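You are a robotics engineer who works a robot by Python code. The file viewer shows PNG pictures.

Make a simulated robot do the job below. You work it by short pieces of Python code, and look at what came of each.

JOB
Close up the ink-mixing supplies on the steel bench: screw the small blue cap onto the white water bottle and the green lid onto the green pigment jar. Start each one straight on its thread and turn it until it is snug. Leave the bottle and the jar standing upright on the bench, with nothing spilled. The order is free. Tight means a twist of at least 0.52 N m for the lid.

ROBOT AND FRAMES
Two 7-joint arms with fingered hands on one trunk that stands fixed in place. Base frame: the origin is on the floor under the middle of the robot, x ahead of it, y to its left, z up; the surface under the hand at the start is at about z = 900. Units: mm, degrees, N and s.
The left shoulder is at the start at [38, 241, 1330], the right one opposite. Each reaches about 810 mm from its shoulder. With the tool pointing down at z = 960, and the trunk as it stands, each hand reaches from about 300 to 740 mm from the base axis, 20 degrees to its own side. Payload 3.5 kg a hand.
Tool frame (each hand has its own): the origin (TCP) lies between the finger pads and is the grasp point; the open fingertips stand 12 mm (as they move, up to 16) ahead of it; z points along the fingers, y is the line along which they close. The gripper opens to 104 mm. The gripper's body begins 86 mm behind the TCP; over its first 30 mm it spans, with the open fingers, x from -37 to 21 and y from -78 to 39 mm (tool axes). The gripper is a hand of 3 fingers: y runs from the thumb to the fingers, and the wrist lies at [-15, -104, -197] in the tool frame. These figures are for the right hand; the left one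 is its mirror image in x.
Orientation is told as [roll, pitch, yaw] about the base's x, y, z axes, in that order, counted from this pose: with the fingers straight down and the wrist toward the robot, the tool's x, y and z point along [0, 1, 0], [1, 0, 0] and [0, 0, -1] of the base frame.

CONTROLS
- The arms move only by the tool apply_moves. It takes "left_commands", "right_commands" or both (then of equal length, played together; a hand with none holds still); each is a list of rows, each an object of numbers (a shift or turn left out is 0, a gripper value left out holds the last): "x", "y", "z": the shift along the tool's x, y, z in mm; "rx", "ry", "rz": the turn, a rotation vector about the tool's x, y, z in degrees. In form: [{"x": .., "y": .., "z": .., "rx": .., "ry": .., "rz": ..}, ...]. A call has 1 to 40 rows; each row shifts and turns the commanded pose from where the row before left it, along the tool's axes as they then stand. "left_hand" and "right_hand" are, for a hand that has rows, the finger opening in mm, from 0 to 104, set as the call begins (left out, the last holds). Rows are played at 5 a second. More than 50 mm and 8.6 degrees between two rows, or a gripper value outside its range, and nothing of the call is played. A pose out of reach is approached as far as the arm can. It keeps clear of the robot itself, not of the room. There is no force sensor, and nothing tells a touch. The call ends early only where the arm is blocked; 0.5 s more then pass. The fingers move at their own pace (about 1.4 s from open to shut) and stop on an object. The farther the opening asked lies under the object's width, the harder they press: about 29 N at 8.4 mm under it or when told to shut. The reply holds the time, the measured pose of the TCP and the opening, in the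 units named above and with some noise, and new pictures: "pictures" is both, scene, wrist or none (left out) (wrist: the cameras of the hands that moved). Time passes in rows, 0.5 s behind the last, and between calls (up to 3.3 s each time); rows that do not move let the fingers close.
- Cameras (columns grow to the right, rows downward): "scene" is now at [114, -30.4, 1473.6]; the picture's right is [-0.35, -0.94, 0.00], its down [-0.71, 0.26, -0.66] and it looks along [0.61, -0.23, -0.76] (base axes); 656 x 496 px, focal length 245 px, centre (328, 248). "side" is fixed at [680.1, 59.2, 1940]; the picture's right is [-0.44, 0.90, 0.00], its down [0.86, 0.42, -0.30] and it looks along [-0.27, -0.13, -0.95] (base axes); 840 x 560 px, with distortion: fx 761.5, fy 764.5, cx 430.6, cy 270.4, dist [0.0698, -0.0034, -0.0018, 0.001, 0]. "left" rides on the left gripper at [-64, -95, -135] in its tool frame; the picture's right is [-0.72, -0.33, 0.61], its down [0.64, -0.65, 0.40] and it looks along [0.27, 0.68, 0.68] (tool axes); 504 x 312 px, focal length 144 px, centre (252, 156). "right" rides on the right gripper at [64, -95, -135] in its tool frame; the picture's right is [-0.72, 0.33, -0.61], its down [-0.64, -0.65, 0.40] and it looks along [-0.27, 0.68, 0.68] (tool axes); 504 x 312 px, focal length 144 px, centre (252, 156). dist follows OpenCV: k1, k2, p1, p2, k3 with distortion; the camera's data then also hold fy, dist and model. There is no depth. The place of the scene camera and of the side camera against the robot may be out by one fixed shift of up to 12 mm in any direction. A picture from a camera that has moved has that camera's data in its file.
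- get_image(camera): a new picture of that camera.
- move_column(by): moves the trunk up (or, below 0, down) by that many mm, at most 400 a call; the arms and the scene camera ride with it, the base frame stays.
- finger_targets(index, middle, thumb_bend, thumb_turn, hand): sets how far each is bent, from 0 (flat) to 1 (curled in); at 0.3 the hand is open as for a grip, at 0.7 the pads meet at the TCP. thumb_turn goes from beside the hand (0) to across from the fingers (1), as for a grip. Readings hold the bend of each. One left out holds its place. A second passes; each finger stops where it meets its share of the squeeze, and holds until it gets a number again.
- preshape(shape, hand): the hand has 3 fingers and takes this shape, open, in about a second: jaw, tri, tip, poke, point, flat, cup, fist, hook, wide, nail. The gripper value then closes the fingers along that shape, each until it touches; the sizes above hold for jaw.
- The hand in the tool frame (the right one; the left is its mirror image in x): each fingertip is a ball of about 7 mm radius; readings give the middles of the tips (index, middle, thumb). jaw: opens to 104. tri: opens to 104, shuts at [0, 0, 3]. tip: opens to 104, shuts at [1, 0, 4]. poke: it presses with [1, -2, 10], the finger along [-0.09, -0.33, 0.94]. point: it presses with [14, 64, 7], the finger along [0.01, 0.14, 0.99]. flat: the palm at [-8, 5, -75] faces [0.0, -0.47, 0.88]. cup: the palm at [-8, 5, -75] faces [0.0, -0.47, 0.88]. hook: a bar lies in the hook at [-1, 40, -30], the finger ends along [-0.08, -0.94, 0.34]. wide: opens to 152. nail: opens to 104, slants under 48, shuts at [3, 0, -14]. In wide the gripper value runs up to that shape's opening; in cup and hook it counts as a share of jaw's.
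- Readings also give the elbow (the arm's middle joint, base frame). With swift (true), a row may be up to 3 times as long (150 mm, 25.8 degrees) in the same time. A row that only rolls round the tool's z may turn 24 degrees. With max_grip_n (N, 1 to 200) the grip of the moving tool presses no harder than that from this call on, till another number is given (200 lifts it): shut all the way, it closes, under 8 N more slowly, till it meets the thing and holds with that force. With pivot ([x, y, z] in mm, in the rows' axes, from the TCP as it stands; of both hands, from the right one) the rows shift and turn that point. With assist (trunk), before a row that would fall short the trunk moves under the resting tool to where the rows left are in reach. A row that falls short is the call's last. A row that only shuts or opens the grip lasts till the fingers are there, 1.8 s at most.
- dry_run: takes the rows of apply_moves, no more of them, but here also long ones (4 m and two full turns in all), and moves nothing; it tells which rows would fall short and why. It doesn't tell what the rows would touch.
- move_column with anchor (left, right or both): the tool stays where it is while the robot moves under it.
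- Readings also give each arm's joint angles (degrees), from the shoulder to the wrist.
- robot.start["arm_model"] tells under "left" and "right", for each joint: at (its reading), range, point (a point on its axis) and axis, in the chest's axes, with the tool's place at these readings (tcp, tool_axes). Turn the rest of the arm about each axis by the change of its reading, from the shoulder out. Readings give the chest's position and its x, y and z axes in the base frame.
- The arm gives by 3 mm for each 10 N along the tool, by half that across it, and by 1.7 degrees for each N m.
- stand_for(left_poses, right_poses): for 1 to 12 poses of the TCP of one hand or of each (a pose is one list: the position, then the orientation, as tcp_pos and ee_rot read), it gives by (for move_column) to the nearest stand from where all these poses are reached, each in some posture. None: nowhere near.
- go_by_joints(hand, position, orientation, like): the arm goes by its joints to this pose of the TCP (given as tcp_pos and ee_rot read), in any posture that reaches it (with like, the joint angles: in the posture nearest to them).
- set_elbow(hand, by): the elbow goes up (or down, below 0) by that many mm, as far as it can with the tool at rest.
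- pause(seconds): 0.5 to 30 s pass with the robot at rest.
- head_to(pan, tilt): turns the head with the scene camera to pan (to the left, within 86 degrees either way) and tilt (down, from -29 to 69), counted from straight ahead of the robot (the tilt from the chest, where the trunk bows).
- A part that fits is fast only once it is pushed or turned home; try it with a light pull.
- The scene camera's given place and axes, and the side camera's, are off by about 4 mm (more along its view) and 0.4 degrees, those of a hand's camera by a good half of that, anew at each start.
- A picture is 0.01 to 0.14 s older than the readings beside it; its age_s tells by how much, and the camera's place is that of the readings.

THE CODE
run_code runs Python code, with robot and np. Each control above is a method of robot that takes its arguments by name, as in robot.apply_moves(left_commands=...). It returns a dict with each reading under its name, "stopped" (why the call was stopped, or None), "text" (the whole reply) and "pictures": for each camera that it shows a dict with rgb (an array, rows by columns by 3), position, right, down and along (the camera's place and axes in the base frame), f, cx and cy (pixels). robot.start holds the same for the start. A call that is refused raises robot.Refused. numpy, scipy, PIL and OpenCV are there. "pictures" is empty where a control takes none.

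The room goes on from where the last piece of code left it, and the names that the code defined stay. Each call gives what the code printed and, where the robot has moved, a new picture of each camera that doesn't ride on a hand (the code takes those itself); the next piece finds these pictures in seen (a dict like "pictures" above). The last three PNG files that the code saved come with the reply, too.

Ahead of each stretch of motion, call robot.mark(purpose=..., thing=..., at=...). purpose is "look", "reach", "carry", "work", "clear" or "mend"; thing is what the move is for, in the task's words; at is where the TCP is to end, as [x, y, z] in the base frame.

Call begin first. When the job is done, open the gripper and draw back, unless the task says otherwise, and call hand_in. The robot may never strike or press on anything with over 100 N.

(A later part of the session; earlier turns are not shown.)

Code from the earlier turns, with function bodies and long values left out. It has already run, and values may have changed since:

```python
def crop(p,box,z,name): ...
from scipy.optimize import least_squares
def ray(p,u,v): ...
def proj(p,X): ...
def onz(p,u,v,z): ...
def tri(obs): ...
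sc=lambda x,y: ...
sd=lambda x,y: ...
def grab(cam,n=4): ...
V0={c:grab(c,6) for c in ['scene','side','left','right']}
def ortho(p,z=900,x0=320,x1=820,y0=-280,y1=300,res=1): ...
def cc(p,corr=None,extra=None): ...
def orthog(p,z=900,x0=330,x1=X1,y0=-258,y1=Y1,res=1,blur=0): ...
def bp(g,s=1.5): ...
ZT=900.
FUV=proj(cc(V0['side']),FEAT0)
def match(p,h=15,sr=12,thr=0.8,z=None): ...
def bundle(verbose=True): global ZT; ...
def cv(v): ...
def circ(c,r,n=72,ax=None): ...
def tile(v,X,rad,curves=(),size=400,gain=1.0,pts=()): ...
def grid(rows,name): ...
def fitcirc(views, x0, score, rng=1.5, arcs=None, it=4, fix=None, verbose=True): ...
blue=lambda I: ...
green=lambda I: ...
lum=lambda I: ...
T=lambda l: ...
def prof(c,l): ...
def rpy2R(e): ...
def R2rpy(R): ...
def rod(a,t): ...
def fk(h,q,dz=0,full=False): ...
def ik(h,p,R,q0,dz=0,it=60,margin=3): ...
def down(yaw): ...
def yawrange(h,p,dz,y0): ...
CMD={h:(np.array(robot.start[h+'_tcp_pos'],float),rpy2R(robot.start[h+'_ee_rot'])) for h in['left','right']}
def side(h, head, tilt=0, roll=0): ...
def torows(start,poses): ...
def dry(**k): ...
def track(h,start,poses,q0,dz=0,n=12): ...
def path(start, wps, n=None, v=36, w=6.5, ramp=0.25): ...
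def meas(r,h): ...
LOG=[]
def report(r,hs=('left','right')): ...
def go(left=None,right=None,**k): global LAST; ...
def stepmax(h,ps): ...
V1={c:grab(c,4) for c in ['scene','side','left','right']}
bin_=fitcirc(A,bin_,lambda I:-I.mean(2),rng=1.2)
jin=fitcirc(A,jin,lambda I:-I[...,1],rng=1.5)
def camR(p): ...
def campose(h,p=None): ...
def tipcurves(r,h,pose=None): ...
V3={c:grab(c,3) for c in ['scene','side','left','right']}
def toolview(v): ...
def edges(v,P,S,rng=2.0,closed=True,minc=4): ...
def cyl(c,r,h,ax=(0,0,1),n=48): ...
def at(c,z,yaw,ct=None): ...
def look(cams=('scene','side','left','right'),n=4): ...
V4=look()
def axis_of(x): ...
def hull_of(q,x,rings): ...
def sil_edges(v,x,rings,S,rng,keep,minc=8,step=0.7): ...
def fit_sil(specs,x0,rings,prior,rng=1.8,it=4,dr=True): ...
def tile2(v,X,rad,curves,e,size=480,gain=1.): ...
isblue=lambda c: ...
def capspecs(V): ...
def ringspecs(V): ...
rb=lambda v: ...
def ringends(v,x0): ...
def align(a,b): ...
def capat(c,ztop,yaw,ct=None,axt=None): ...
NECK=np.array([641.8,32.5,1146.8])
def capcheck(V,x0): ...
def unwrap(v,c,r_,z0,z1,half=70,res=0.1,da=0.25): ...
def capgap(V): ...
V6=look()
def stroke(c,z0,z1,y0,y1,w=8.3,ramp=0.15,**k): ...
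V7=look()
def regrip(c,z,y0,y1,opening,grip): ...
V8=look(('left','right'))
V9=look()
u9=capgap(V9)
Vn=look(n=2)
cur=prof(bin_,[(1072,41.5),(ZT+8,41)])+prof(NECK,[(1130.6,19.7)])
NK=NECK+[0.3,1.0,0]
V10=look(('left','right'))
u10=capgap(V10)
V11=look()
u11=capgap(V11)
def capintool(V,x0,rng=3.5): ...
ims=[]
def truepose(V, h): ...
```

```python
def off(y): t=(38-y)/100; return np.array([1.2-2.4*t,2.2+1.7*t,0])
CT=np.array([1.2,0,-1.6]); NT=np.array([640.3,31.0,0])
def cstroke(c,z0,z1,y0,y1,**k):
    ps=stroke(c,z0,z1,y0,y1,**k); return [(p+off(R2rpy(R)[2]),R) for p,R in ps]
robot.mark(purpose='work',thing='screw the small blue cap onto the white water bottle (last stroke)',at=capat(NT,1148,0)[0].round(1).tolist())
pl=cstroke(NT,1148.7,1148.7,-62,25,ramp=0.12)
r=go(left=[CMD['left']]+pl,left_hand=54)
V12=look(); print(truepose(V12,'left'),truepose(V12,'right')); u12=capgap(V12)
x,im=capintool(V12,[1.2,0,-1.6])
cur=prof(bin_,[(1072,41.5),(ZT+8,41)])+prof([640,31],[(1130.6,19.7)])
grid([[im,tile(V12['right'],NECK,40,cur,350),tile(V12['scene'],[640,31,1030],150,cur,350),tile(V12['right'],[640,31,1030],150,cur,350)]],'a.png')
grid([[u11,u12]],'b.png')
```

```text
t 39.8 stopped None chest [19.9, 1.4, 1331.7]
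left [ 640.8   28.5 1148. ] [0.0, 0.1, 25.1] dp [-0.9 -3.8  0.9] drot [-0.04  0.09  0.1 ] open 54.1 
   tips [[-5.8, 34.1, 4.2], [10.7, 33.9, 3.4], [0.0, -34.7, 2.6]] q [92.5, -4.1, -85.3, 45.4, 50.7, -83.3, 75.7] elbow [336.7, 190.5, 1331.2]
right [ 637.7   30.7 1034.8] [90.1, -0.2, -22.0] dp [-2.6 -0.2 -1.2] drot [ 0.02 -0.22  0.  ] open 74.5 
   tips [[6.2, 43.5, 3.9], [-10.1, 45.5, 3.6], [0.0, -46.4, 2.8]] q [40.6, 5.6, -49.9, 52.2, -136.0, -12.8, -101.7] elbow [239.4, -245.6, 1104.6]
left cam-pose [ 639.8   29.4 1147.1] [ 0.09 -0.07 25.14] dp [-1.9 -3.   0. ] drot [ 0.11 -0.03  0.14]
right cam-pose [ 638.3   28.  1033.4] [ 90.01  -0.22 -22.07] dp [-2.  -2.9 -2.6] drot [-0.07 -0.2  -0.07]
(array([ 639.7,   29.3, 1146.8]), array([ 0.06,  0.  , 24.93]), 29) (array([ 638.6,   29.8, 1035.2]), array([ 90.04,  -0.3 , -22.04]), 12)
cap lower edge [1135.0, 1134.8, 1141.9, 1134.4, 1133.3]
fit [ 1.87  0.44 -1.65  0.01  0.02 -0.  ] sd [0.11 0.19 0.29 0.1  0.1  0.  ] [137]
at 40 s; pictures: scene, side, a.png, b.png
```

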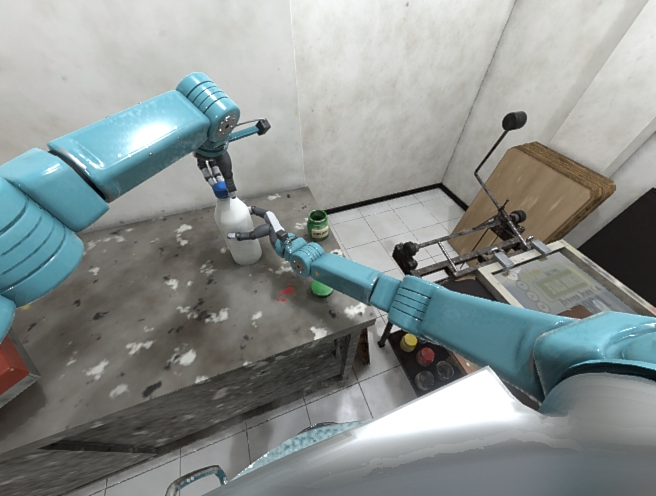

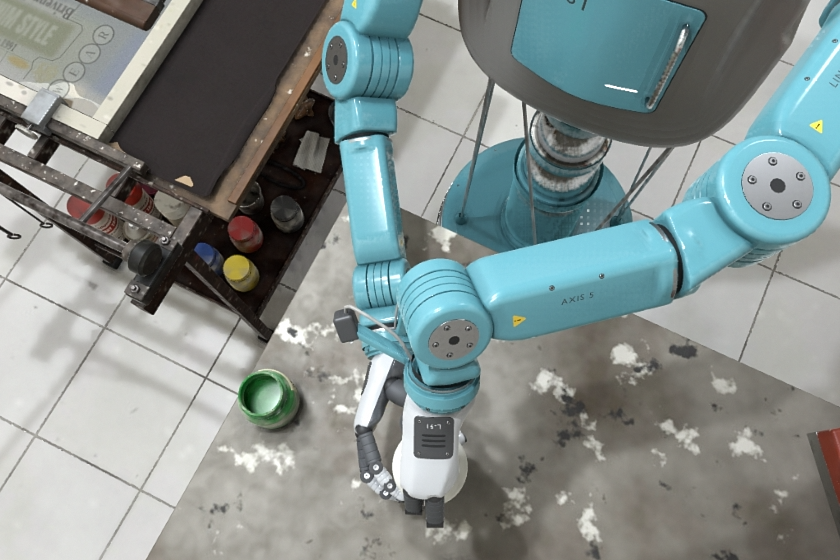

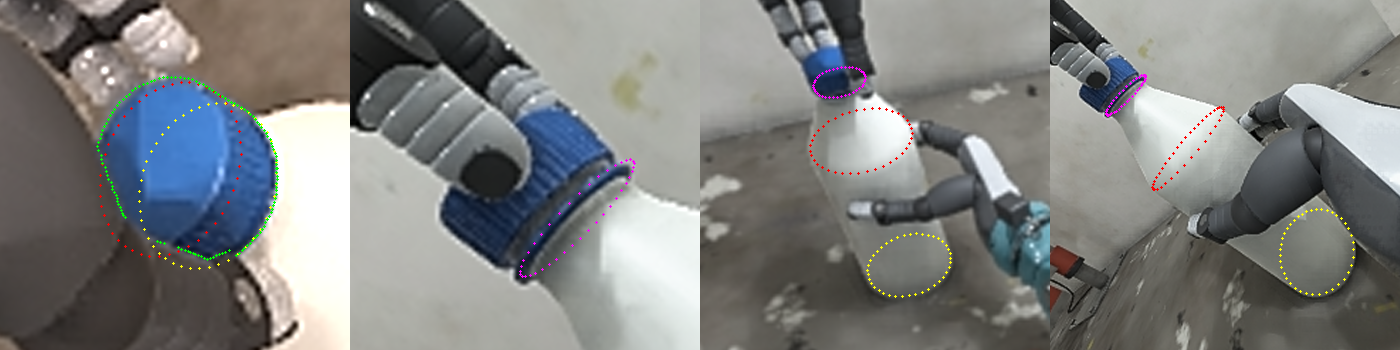

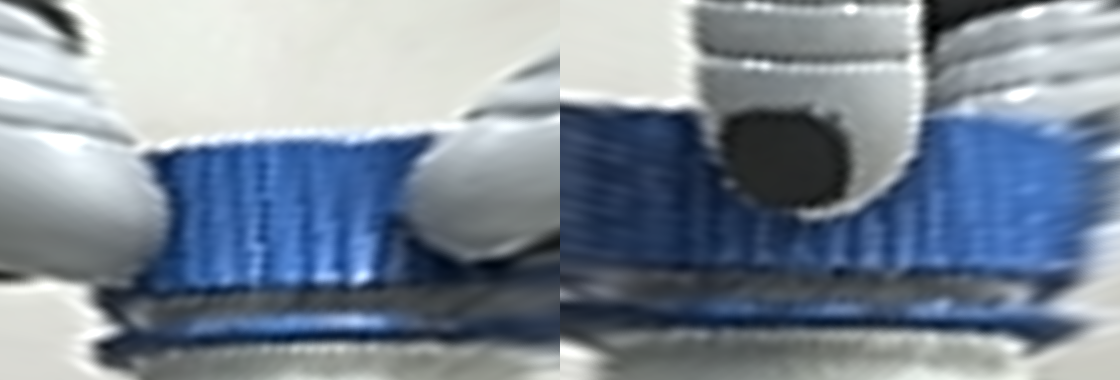

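```python
NT=NT+down(25)[:,0]*0.9
r=go(left=cstroke(NT,1148.7,1148.7,25,25),left_hand=0,max_grip_n=28)
V13=look(('left','right')); print(truepose(V13,'left'),truepose(V13,'right')); u13=capgap(V13)
x13,im13=capintool(V13,[1.2,0,-1.6])
r=go(left=cstroke(NT,1148.7,1148.4,25,3,w=6,ramp=0.05))
V14=look(('left','right')); print(truepose(V14,'left'),truepose(V14,'right')); u14=capgap(V14)
x14,im14=capintool(V14,[1.2,0,-1.6])
grid([[im13,tile(V13['right'],NECK,40,[],350),tile(V13['right'],[640,31,1030],120,[],350)],[im14,tile(V14['right'],NECK,40,[],350),tile(V14['right'],[640,31,1030],120,[],350)]],'a.png')
grid([[u13],[u14]],'b.png')
```

```text
t 41.7 stopped None chest [19.9, 1.3, 1331.7]
left [ 640.5   30.2 1147.3] [0.1, 0.0, 25.0] dp [-0.8 -2.9  0.2] drot [0.09 0.04 0.  ] open 30.4 
   tips [[-5.8, 22.1, 4.2], [11.2, 24.5, 4.4], [0.2, -21.5, 3.1]] q [92.5, -4.0, -85.4, 45.4, 50.7, -83.2, 75.6] elbow [334.3, 193.8, 1331.6]
right [ 637.5   30.8 1034.8] [89.9, -0.2, -22.1] dp [-2.8 -0.1 -1.2] drot [-0.17 -0.15 -0.1 ] open 74.4 
   tips [[6.2, 43.5, 3.9], [-10.1, 45.5, 3.6], [0.0, -46.4, 2.8]] q [40.6, 5.6, -49.8, 52.2, -136.1, -12.9, -101.8] elbow [239.4, -245.6, 1104.6]
left cam-pose [ 641.5   30.1 1147.7] [ 0.08 -0.16 24.95] dp [ 0.2 -3.   0.6] drot [ 0.14 -0.12 -0.05]
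right cam-pose [ 638.1   28.2 1033.3] [ 90.    -0.32 -22.07] dp [-2.2 -2.7 -2.7] drot [-0.12 -0.3  -0.07]
(array([ 640.3,   29.6, 1146.7]), array([ 0.06, -0.05, 25.07]), 29) (array([ 638.6,   30. , 1035.1]), array([ 90.04,  -0.4 , -22.04]), 12)
cap lower edge [1134.9, 1133.9, 1133.4, 1134.2, 1132.0]
fit [ 2.4   0.12 -1.76  0.01  0.02  0.  ] sd [0.12 0.24 0.3  0.1  0.1  0.  ] [91]
t 42.9 stopped None chest [18.3, -0.3, 1330.1]
left [ 640.6   30.9 1147.3] [-0.2, 0.0, 3.8] dp [ 0.3 -2.5  0.5] drot [-0.2  -0.01  0.8 ] open 28.0 
   tips [[-5.1, 21.7, 4.0], [11.6, 23.3, 4.3], [-7.4, -21.4, 3.0]] q [91.6, 5.4, -84.3, 57.5, 54.9, -73.4, 59.2] elbow [341.8, 241.1, 1329.2]
right [ 639.7   31.3 1034.3] [90.0, -0.3, -22.5] dp [-0.6  0.4 -1.7] drot [-0.11 -0.28 -0.5 ] open 74.2 
   tips [[5.4, 43.1, 3.1], [-10.1, 45.5, 3.6], [0.0, -46.4, 2.8]] q [40.1, 5.0, -48.5, 52.3, -136.2, -12.5, -103.0] elbow [237.0, -245.3, 1105.6]
left cam-pose [ 640.3   29.9 1147. ] [-0.27 -0.18  3.65] dp [-0.1 -3.5  0.2] drot [-0.26 -0.19  0.65]
right cam-pose [ 638.7   28.8 1033.7] [ 89.91  -0.39 -22.64] dp [-1.6 -2.1 -2.3] drot [-0.23 -0.33 -0.64]
(array([ 640.7,   31. , 1146.7]), array([-0.12, -0.03,  3.74]), 29) (array([ 639.4,   30.4, 1034.8]), array([ 89.96,  -0.44, -22.62]), 12)
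cap lower edge [1134.6, 1142.9, 1133.0, 1134.0, 1136.1]
fit [ 1.52 -0.63 -1.73  0.01  0.01  0.  ] sd [0.13 0.29 0.3  0.1  0.1  0.  ] [77]
at 43 s; pictures: scene, side, a.png, b.png
```

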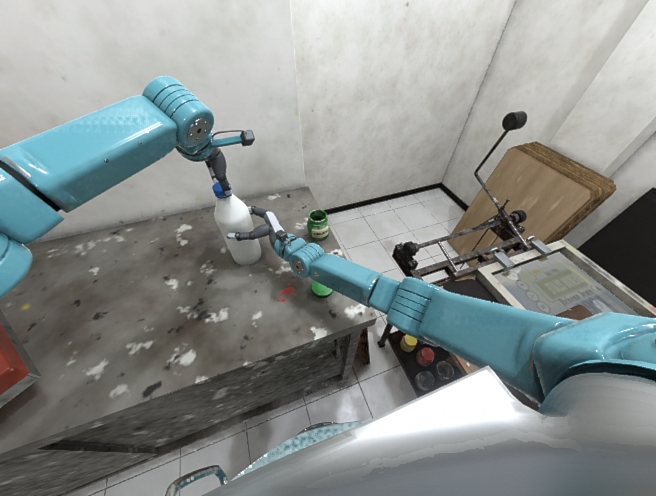

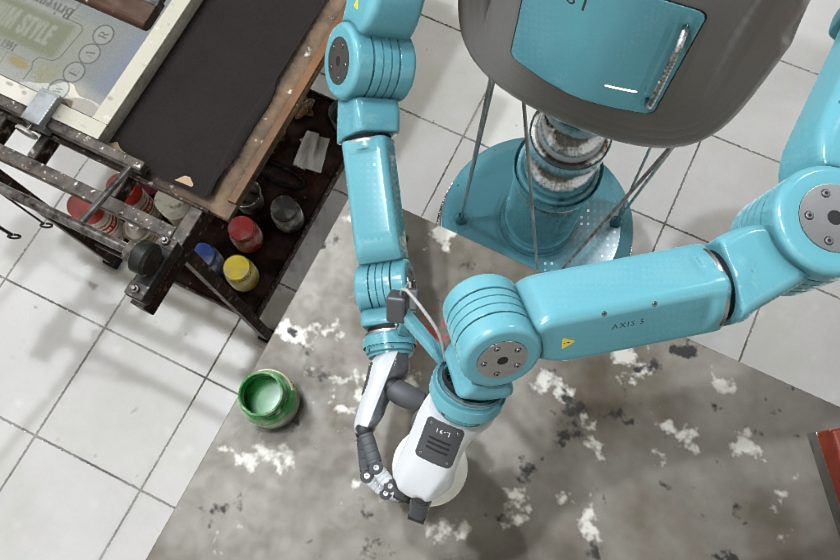

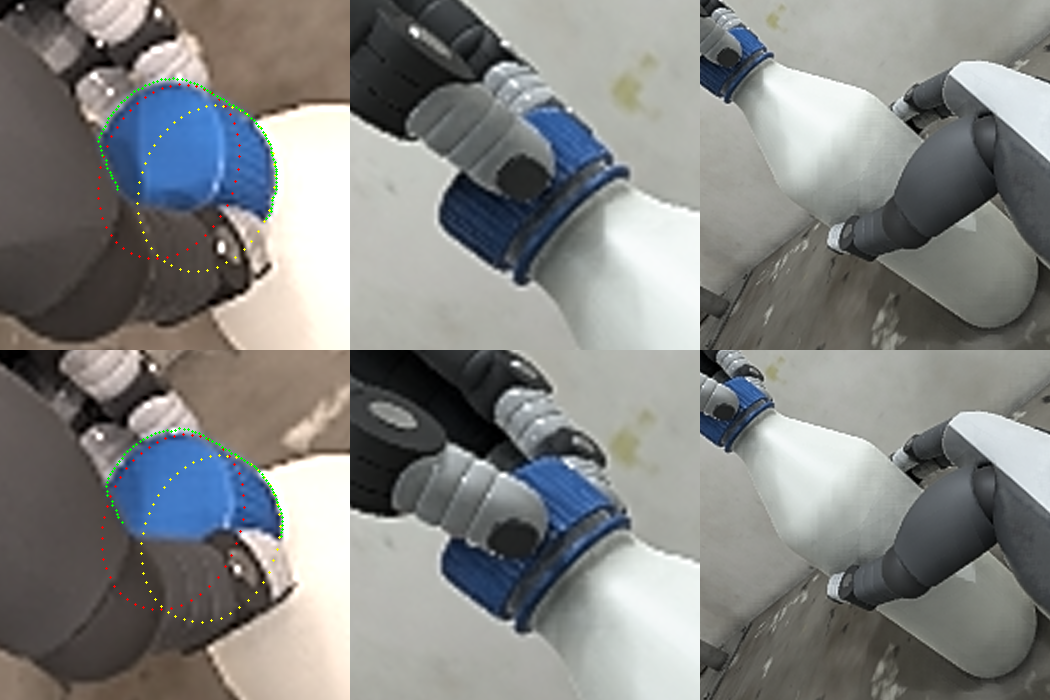

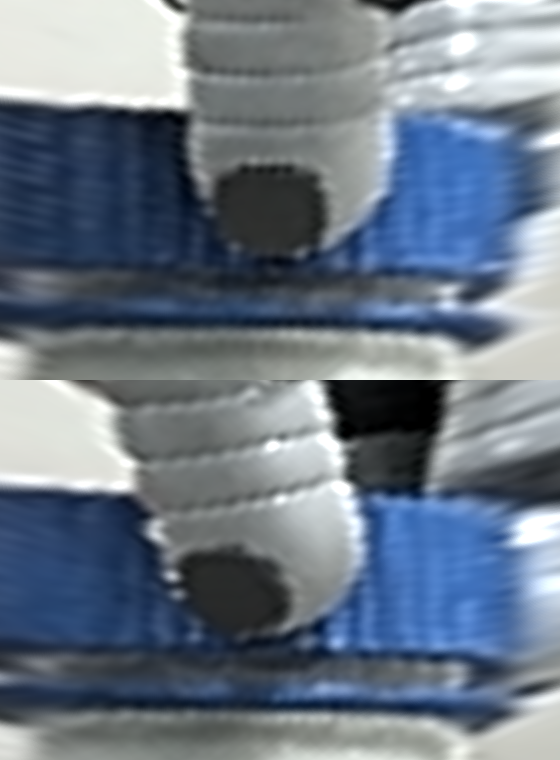

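```python
NT2=NT+down(0)[:,0]*1.0
r=go(left=cstroke(NT2,1148.4,1148.4,3,-5,w=4.5,ramp=0.05))
V15=look(('left','right')); print(truepose(V15,'left'),truepose(V15,'right')); u15=capgap(V15); print(r['left_bend'])
x15,im15=capintool(V15,[1.2,0,-1.6])
grid([[im14,tile(V14['right'],NECK,40,[],350),tile(V14['right'],[640,31,1030],120,[],350)],[im15,tile(V15['right'],NECK,40,[],350),tile(V15['right'],[640,31,1030],120,[],350)]],'a.png')
grid([[u13],[u14],[u15]],'b.png')
```

```text
t 43.9 stopped None chest [18.2, -0.2, 1330.1]
left [ 638.7   29.6 1148.2] [-0.1, -0.2, -4.5] dp [-1.3 -5.   1.4] drot [-0.12 -0.19  0.5 ] open 26.8 
   tips [[-5.8, 17.9, 3.3], [12.5, 23.2, 4.7], [-1.2, -19.8, 1.5]] q [90.9, 7.8, -83.0, 59.7, 57.0, -69.8, 51.0] elbow [338.1, 253.6, 1324.1]
right [ 639.8   34.1 1034.3] [90.0, -0.3, -22.5] dp [-0.5  3.2 -1.7] drot [-0.11 -0.28 -0.5 ] open 74.3 
   tips [[5.4, 43.1, 3.1], [-10.1, 45.5, 3.6], [0.0, -46.4, 2.8]] q [40.2, 4.7, -48.5, 52.1, -136.2, -12.6, -103.2] elbow [235.5, -245.0, 1097.8]
left cam-pose [ 639.8   28.3 1148.4] [-0.24 -0.27 -4.61] dp [-0.2 -6.3  1.6] drot [-0.26 -0.24  0.39]
right cam-pose [ 639.8   32.6 1033.9] [ 89.98  -0.4  -22.49] dp [-0.4  1.7 -2.1] drot [-0.17 -0.37 -0.49]
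(array([ 639.4,   30.4, 1147.1]), array([-0.28, -0.24, -4.51]), 31) (array([ 639.4,   32.6, 1035.6]), array([ 90.03,  -0.47, -22.53]), 12)
cap lower edge [1135.8, 1133.2, 1132.1, 1133.8, 1131.7]
[0.63, 0.57, 0.59, 1.0]
fit [ 7.42 -0.12 -1.73  0.01  0.01  0.  ] sd [0.14 0.29 0.3  0.1  0.1  0.  ] [70]
at 44 s; pictures: scene, side, a.png, b.png
```

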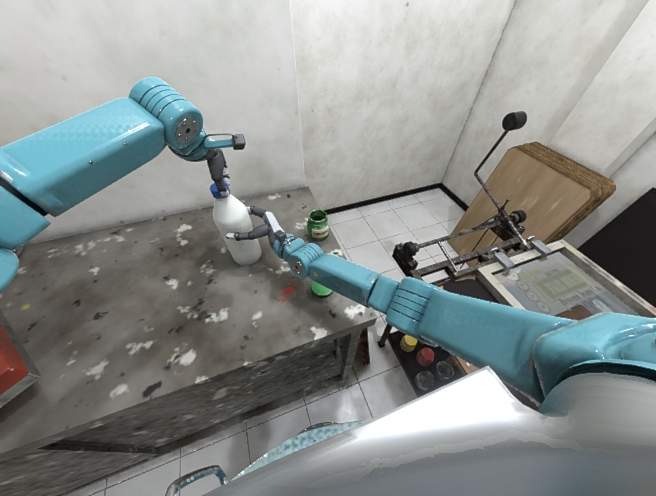

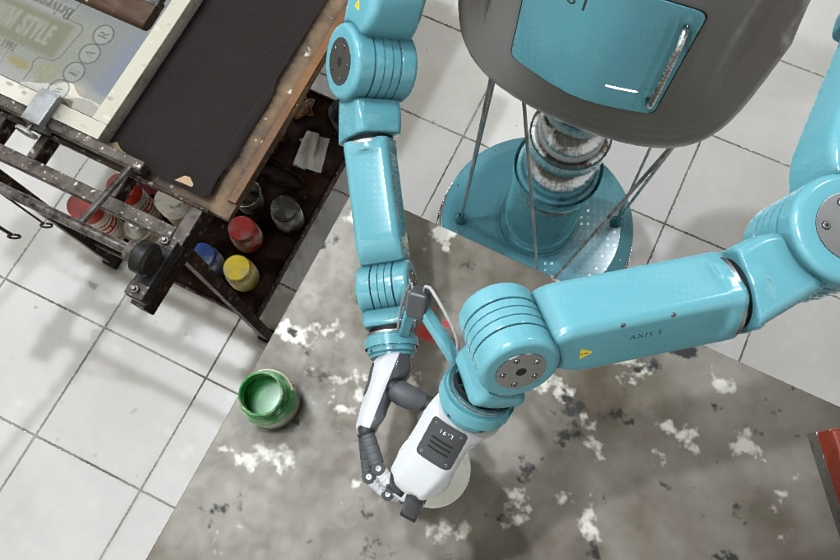

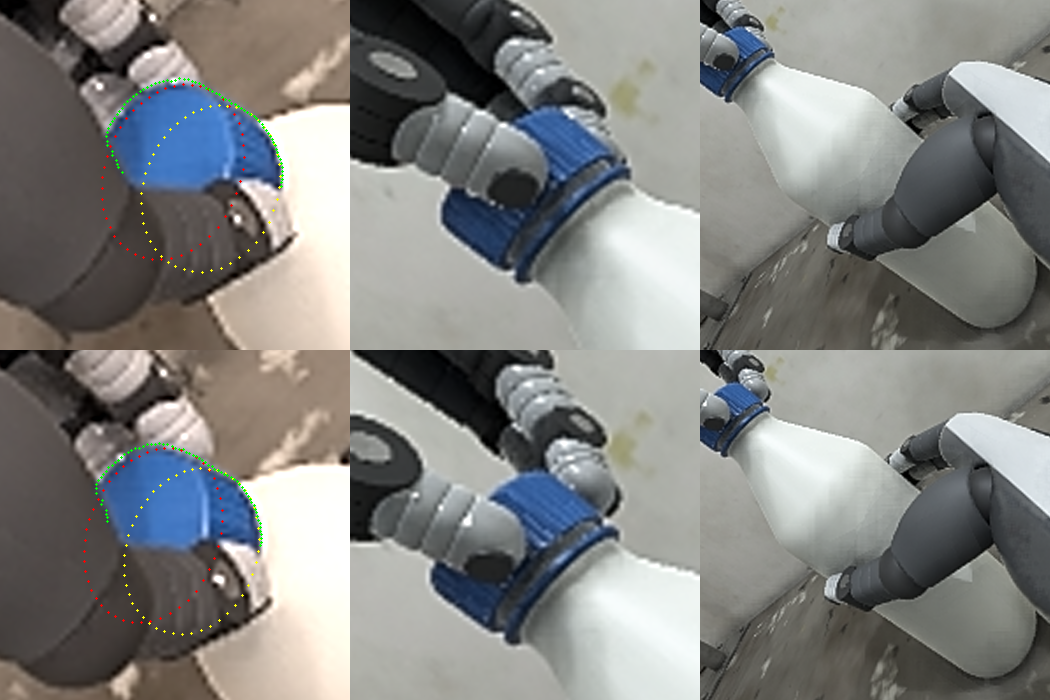

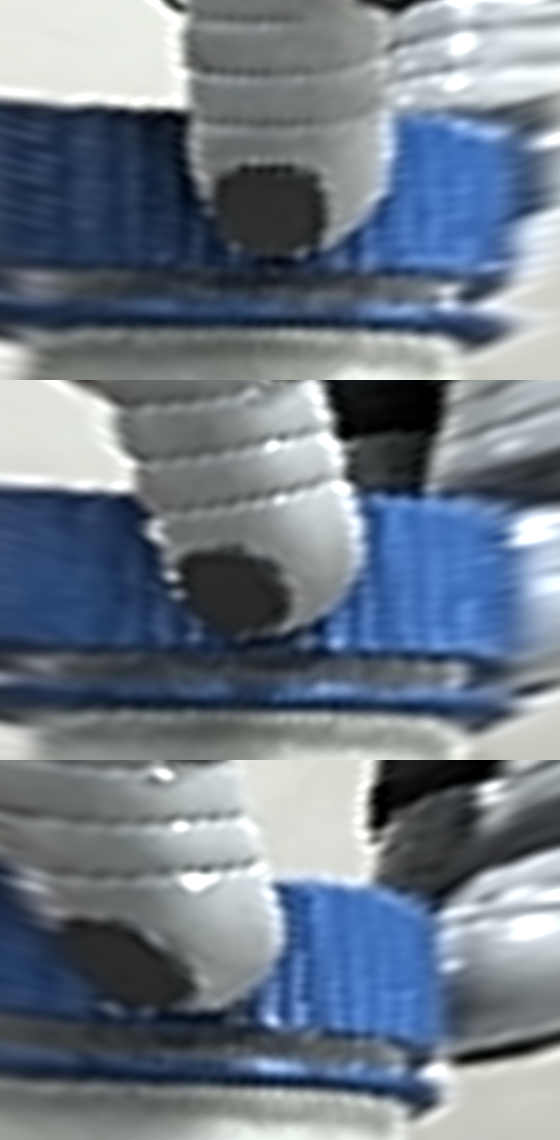

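```python
CT=np.array([-2.5,0,-1.6]); NT=np.array([639.5,31.3,0])
r=go(left=[CMD['left']]+cstroke(NT,1148.4,1148.4,-5,-5),left_hand=46)
V16=look(('left','right')); print(truepose(V16,'left'),truepose(V16,'right'),CMD['left'][0])
x16,im16=capintool(V16,[-2,0,-1.6])
xc,ob=fit_sil(capspecs({**V16,'scene':grab('scene',2)}),[639.5,31.3,1149,0,0],[(0,19.6),(-0.7,20.1),(-15,20.1)],[3,3,1,.3,.3],dr=False)
grid([[im16,tile2(V16['right'],NECK,40,cyl(xc[:3],20,-15),ob[0][1],350),tile(V16['right'],[640,31,1030],120,[],350)]],'a.png')
```

```text
t 45.4 stopped None chest [18.3, -0.3, 1330.1]
left [ 638.1   33.7 1148.1] [-0.2, -0.1, -5.0] dp [-1.8 -3.   1.3] drot [-0.21 -0.08 -0.  ] open 46.3 
   tips [[-6.4, 29.8, 4.6], [10.4, 30.0, 4.2], [0.5, -31.5, 3.0]] q [90.8, 8.5, -82.9, 60.2, 57.2, -69.6, 50.3] elbow [338.4, 256.5, 1323.3]
right [ 640.7   30.2 1034.3] [90.0, -0.2, -22.0] dp [ 0.4 -0.7 -1.7] drot [-0.07 -0.19  0.  ] open 74.3 
   tips [[5.4, 43.1, 3.1], [-10.1, 45.5, 3.6], [0.0, -46.4, 2.8]] q [40.6, 5.6, -49.7, 52.2, -136.1, -12.8, -101.9] elbow [236.9, -245.6, 1102.1]
left cam-pose [ 639.8   33.3 1147.6] [-0.01 -0.17 -4.93] dp [-0.1 -3.4  0.8] drot [-0.02 -0.16  0.07]
right cam-pose [ 641.2   28.  1034.3] [ 89.97  -0.32 -22.13] dp [ 0.9 -2.9 -1.7] drot [-0.15 -0.28 -0.13]
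(array([ 639.7,   32.3, 1146.8]), array([-0.06, -0.19, -4.99]), 28) (array([ 639. ,   29.6, 1035. ]), array([ 89.99,  -0.34, -22.1 ]), 12) [ 639.88588936   36.72148675 1146.8       ]
fit [-1.39 -1.24 -1.69  0.03  0.02  0.  ] sd [0.11 0.2  0.27 0.1  0.1  0.  ] [140]
fit [ 638.05   30.88 1149.38    0.05   -0.13   -0.  ] sd [0.13 0.12 0.09 0.29 0.27 0.  ] [51, 83, 48]
at 45 s; pictures: scene, side, a.png
```

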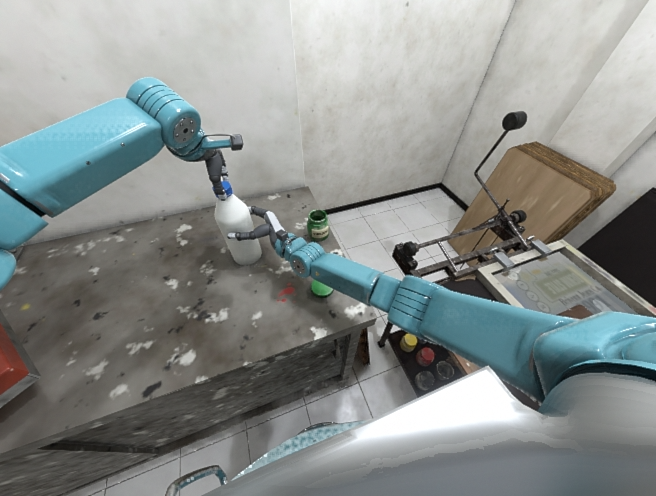

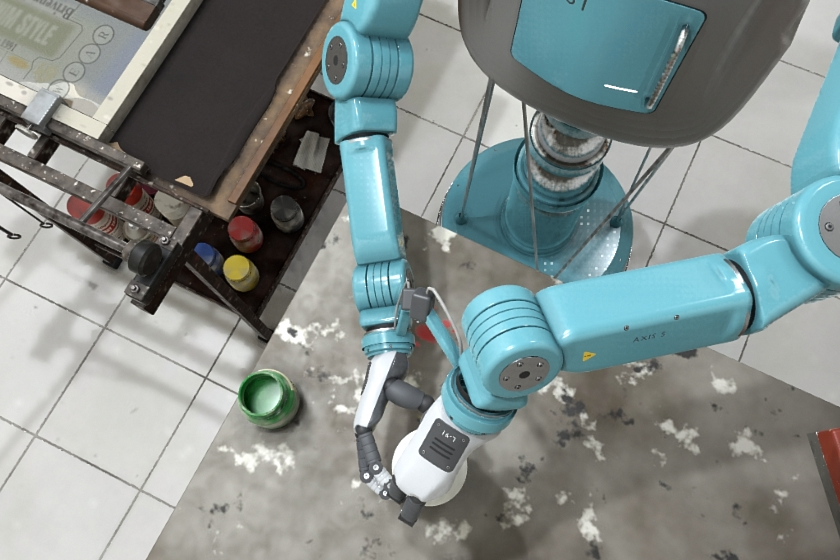

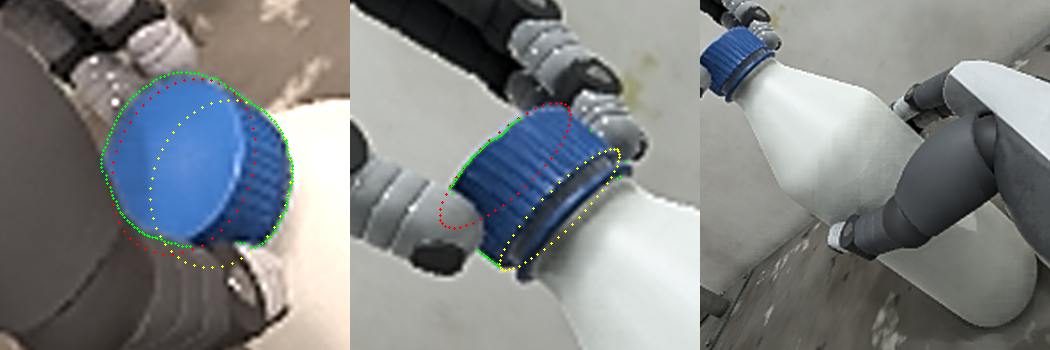

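```python
NT=NT+np.array([-1.0,1.3,0])
r=go(left=cstroke(NT,1148.4,1148.4,-5,-5),left_hand=0,max_grip_n=200)
V17=look(('left','right'),2)
r=go(left=cstroke(NT,1148.4,1148.4,-5,-31,w=6,ramp=0.05))
V18=look(('left','right')); print(truepose(V18,'left'),truepose(V18,'right'))
x17,im17=capintool(V17,[-2,0,-1.6]);x18,im18=capintool(V18,[-1,0,-1.6])
grid([[im17,tile(V17['right'],NECK,40,[],350),tile(V17['right'],[640,31,1030],120,[],350)],[im18,tile(V18['right'],NECK,40,[],350),tile(V18['right'],[640,31,1030],120,[],350)]],'a.png')
grid([[capgap(V17)],[capgap(V18)]],'b.png')
```

```text
t 46.1 stopped None chest [18.3, -0.5, 1330.1]
left [ 639.1   35.2 1147.7] [-0.2, -0.1, -5.0] dp [ 0.2 -2.8  0.9] drot [-0.21 -0.08 -0.  ] open 33.6 
   tips [[-6.3, 24.5, 4.1], [11.7, 22.8, 3.8], [0.5, -25.1, 2.4]] q [90.8, 8.9, -82.8, 60.6, 57.2, -69.6, 50.3] elbow [340.4, 257.3, 1322.7]
right [ 640.4   30.5 1034.5] [90.0, -0.2, -22.0] dp [ 0.1 -0.4 -1.5] drot [-0.07 -0.19  0.  ] open 74.3 
   tips [[5.4, 43.1, 3.1], [-10.1, 45.5, 3.6], [0.0, -46.4, 2.8]] q [40.6, 5.6, -49.8, 52.3, -136.1, -12.8, -101.9] elbow [236.9, -245.6, 1102.1]
left cam-pose [ 640.2   34.9 1147.8] [-0.17 -0.14 -5.04] dp [ 1.4 -3.1  1. ] drot [-0.18 -0.12 -0.04]
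right cam-pose [ 640.9   28.2 1034.5] [ 89.98  -0.36 -22.08] dp [ 0.6 -2.7 -1.5] drot [-0.15 -0.33 -0.08]
t 47.7 stopped None chest [18.6, 0.1, 1330.3]
left [ 640.2   34.9 1147.1] [0.1, -0.1, -30.2] dp [ 0.9 -3.2  0.3] drot [ 0.04 -0.14  0.8 ] open 26.7 
   tips [[-7.8, 24.0, 4.2], [11.8, 19.4, 2.9], [-7.8, -22.9, 2.5]] q [89.2, 11.7, -78.8, 56.8, 71.6, -60.9, 16.1] elbow [339.6, 275.3, 1314.1]
right [ 639.9   30.4 1034.1] [90.0, -0.2, -22.7] dp [-0.4 -0.5 -1.9] drot [-0.08 -0.18 -0.7 ] open 74.2 
   tips [[6.0, 43.8, 4.7], [-10.7, 44.2, 3.6], [0.0, -46.4, 2.8]] q [39.8, 5.1, -47.9, 52.8, -136.2, -12.1, -103.5] elbow [234.2, -246.3, 1100.5]
left cam-pose [ 640.6   34.7 1147.2] [  0.02  -0.22 -30.2 ] dp [ 1.2 -3.4  0.4] drot [-0.09 -0.2   0.8 ]
right cam-pose [ 639.1   28.1 1032.9] [ 89.98  -0.34 -22.69] dp [-1.2 -2.8 -3.1] drot [-0.15 -0.31 -0.69]
(array([ 640.8,   35. , 1146.4]), array([  0.07,  -0.16, -30.2 ]), 26) (array([ 639.6,   29.3, 1034.8]), array([ 90.  ,  -0.43, -22.75]), 13)
fit [-1.87  3.69 -1.31  0.01  0.01 -0.  ] sd [0.14 0.27 0.27 0.1  0.1  0.  ] [128]
fit [-4.83  4.02 -1.76  0.    0.02  0.  ] sd [0.15 0.29 0.29 0.1  0.1  0.  ] [98]
cap lower edge [1135.7, 1133.5, 1135.6, 1133.4, 1133.5]
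cap lower edge [1134.5, 1132.0, 1132.3, 1134.9, 1135.0]
at 48 s; pictures: scene, side, a.png, b.png
```

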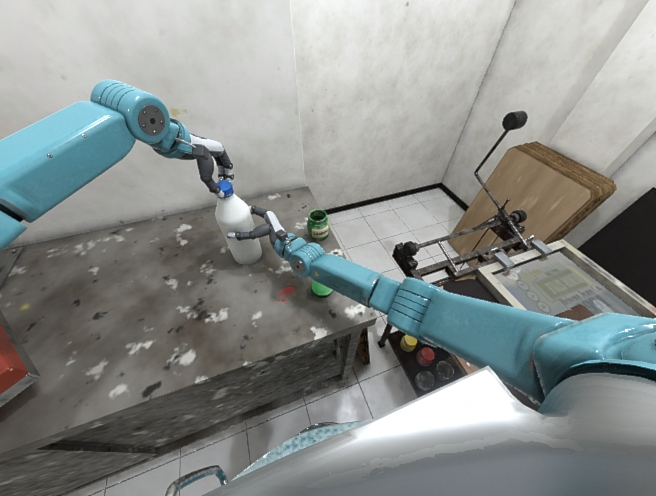

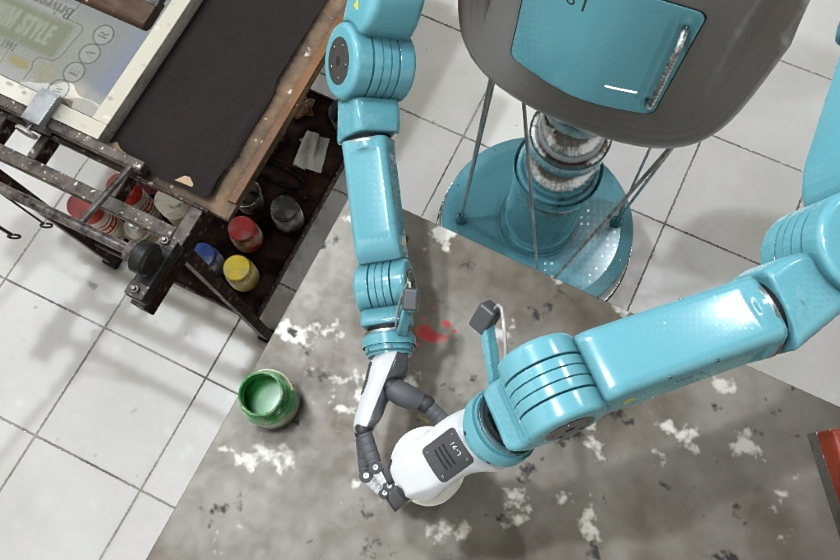

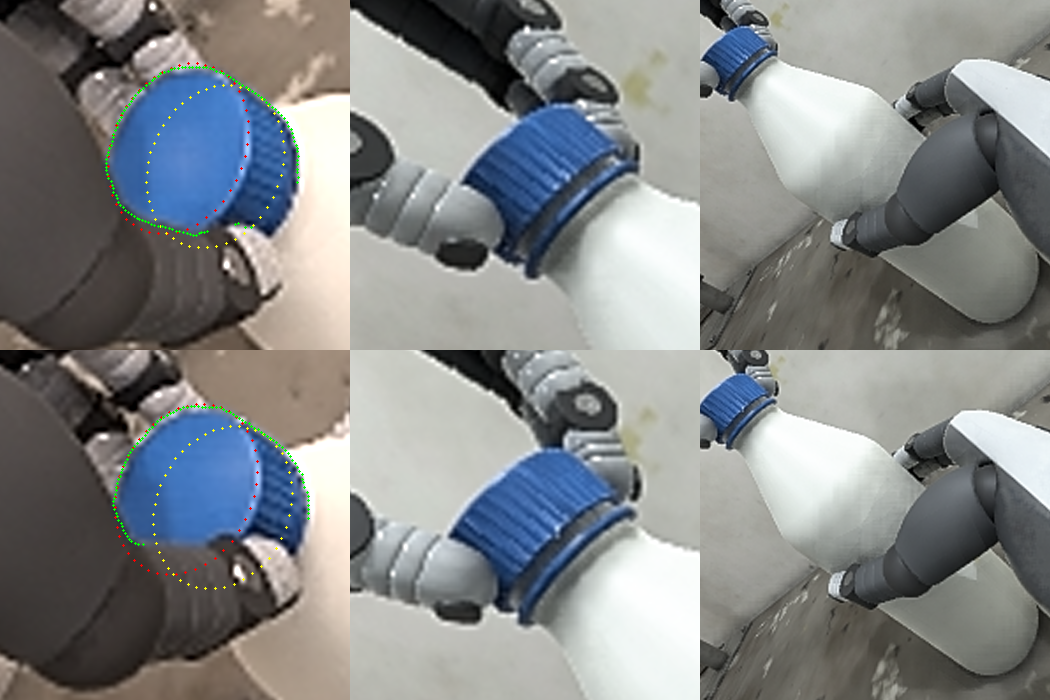

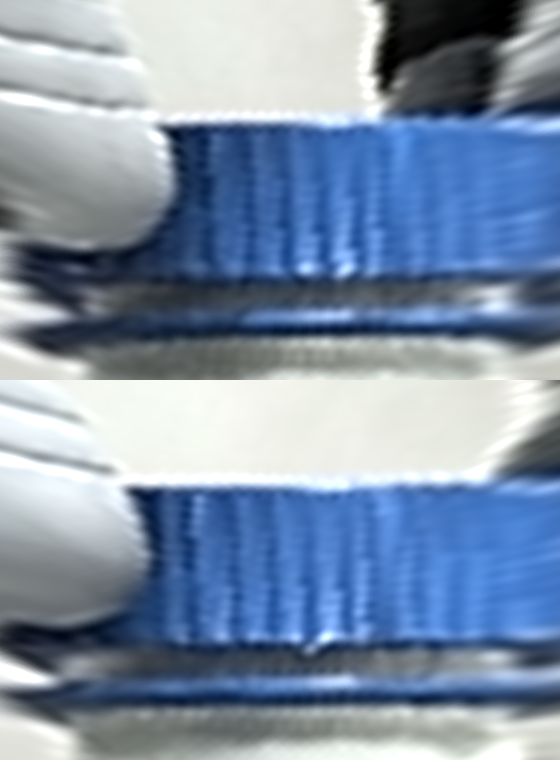

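```python
r=go(left=cstroke(NT,1148.4,1148.4,-31,-39,w=4.5,ramp=0.05))
V19=look(('left','right')); print(truepose(V19,'left'),truepose(V19,'right'))
x19,im19=capintool(V19,[-4,3,-1.6])
grid([[im18,tile(V18['right'],NECK,40,[],350),tile(V18['right'],[640,31,1030],120,[],350)],[im19,tile(V19['right'],NECK,40,[],350),tile(V19['right'],[640,31,1030],120,[],350)]],'a.png')
grid([[capgap(V18)],[capgap(V19)]],'b.png')
```

```text
t 48.6 stopped None chest [18.6, 0.0, 1330.3]
left [ 640.7   34.1 1148.1] [0.0, -0.3, -37.6] dp [ 1.3 -4.   1.3] drot [-0.19 -0.24  1.4 ] open 26.5 
   tips [[-8.5, 22.6, 4.7], [11.8, 19.4, 2.9], [-8.0, -22.3, 3.6]] q [88.4, 11.3, -76.4, 53.8, 76.3, -60.4, 4.3] elbow [339.8, 273.6, 1312.7]
right [ 640.    31.3 1033.2] [90.0, -0.1, -23.1] dp [-0.3  0.4 -2.8] drot [-0.04 -0.09 -1.1 ] open 74.3 
   tips [[6.0, 43.9, 4.3], [-10.7, 44.2, 3.6], [1.2, -45.9, 3.4]] q [39.5, 4.5, -47.0, 52.6, -136.3, -12.0, -104.4] elbow [233.1, -244.4, 1097.9]
left cam-pose [ 640.    32.7 1146.2] [ -0.07  -0.42 -37.61] dp [ 0.6 -5.4 -0.6] drot [-0.32 -0.29  1.39]
right cam-pose [ 640.5   28.8 1033.2] [ 90.02  -0.21 -23.19] dp [ 0.2 -2.1 -2.8] drot [-0.06 -0.2  -1.19]
(array([ 641. ,   34.2, 1146.4]), array([  0.06,  -0.36, -37.63]), 28) (array([ 640.4,   30. , 1034.5]), array([ 90.01,  -0.33, -23.17]), 13)
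fit [-4.63  4.09 -1.73  0.01  0.02  0.  ] sd [0.14 0.29 0.29 0.1  0.1  0.  ] [97]
cap lower edge [1134.5, 1132.0, 1132.3, 1134.9, 1135.0]
cap lower edge [1134.9, 1132.3, 1134.9, 1132.8, 1135.4]
at 49 s; pictures: scene, side, a.png, b.png
```

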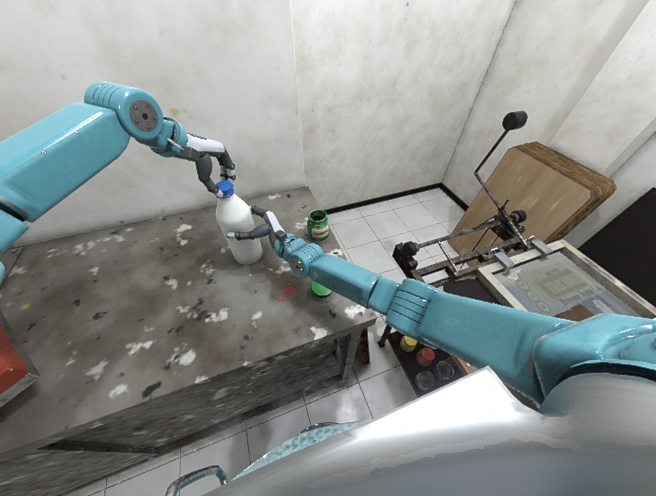

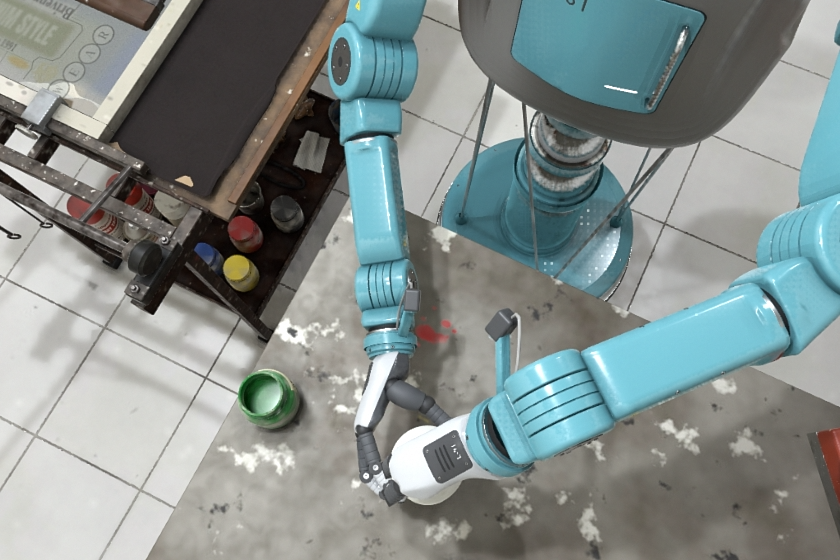

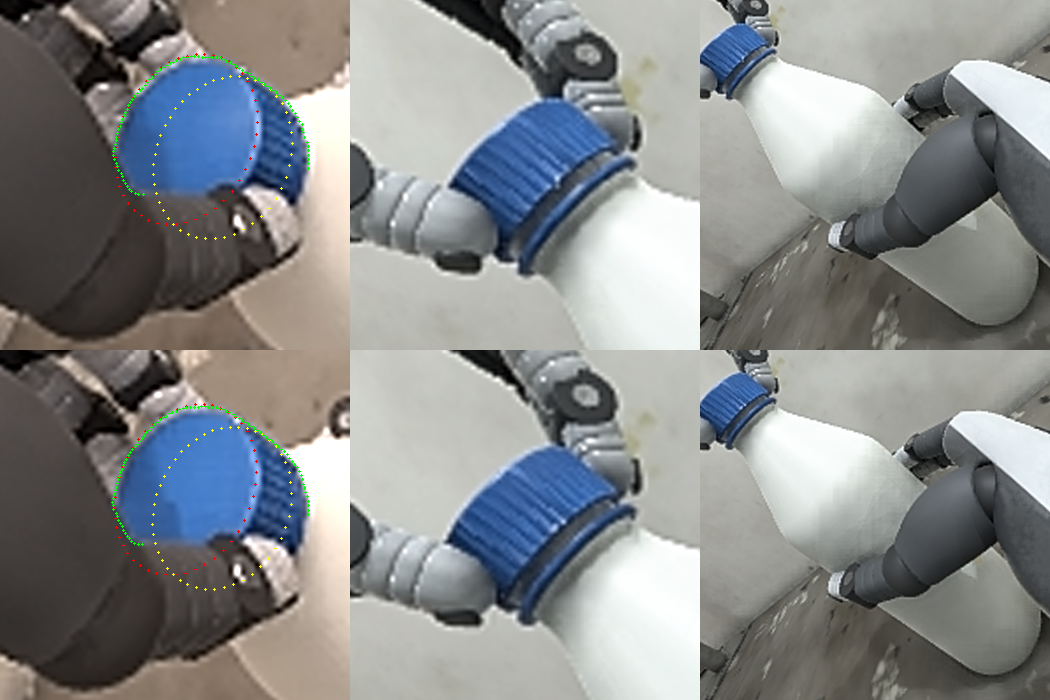

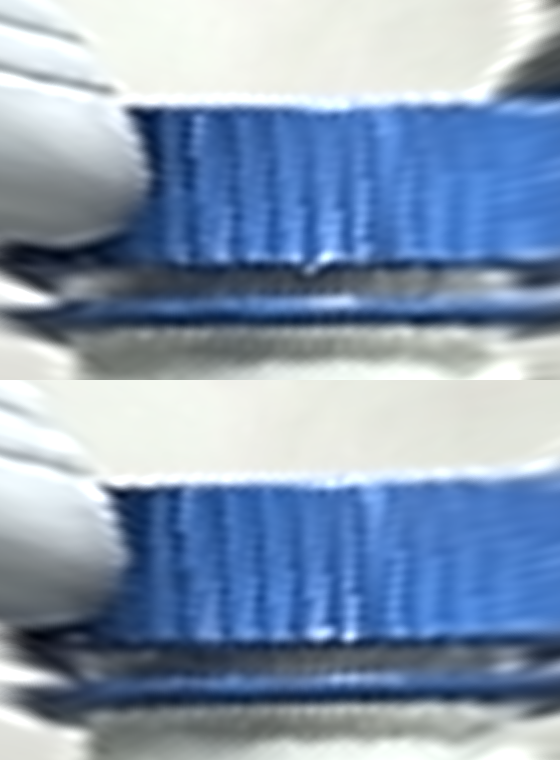

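```python
S_,D_=V0['scene'],V0['side']
print('press corner',tri([(cv(S_),405,251),(cv(D_),146,261)]))
print('press clamp',tri([(cv(S_),503,258),(cv(D_),42,110)]))
print('press bar',tri([(cv(S_),513,121),(cv(V0['right']),716/2,(1131-624)/2)]))
print('board corner',tri([(cv(S_),414,291),(cv(D_),228,218)]))
jp=[(982.8,27.5),(968,30.5),(955,33.5),(935,34.5),(915,33),(902,30)]
JAR=jin[:3].copy(); print(JAR)
grid([[tile(v,JAR-[0,0,40],65,prof(JAR,jp),450,1.3) for v in(V0['scene'],V0['left'],V1['right'])],[tile(v,JAR-[0,0,40],65,prof(JAR,jp),450,1.3) for v in(V1['left'],V4['left'],V0['side'])]],'a.png')
```

```text
press corner (array([ 545.7, -497.7,  809.1]), [5.4, 5.4])
press clamp (array([ 397.1, -788. ,  814.7]), [2.5, 2.5])
press bar (array([ 729.6, -957.8, 1126.2]), [2.5, 2.5])
board corner (array([ 414.5, -453.8,  757.2]), [5.2, 5.2])
[ 650.12068305 -199.75714128  982.80129121]
at 49 s; pictures: a.png
```

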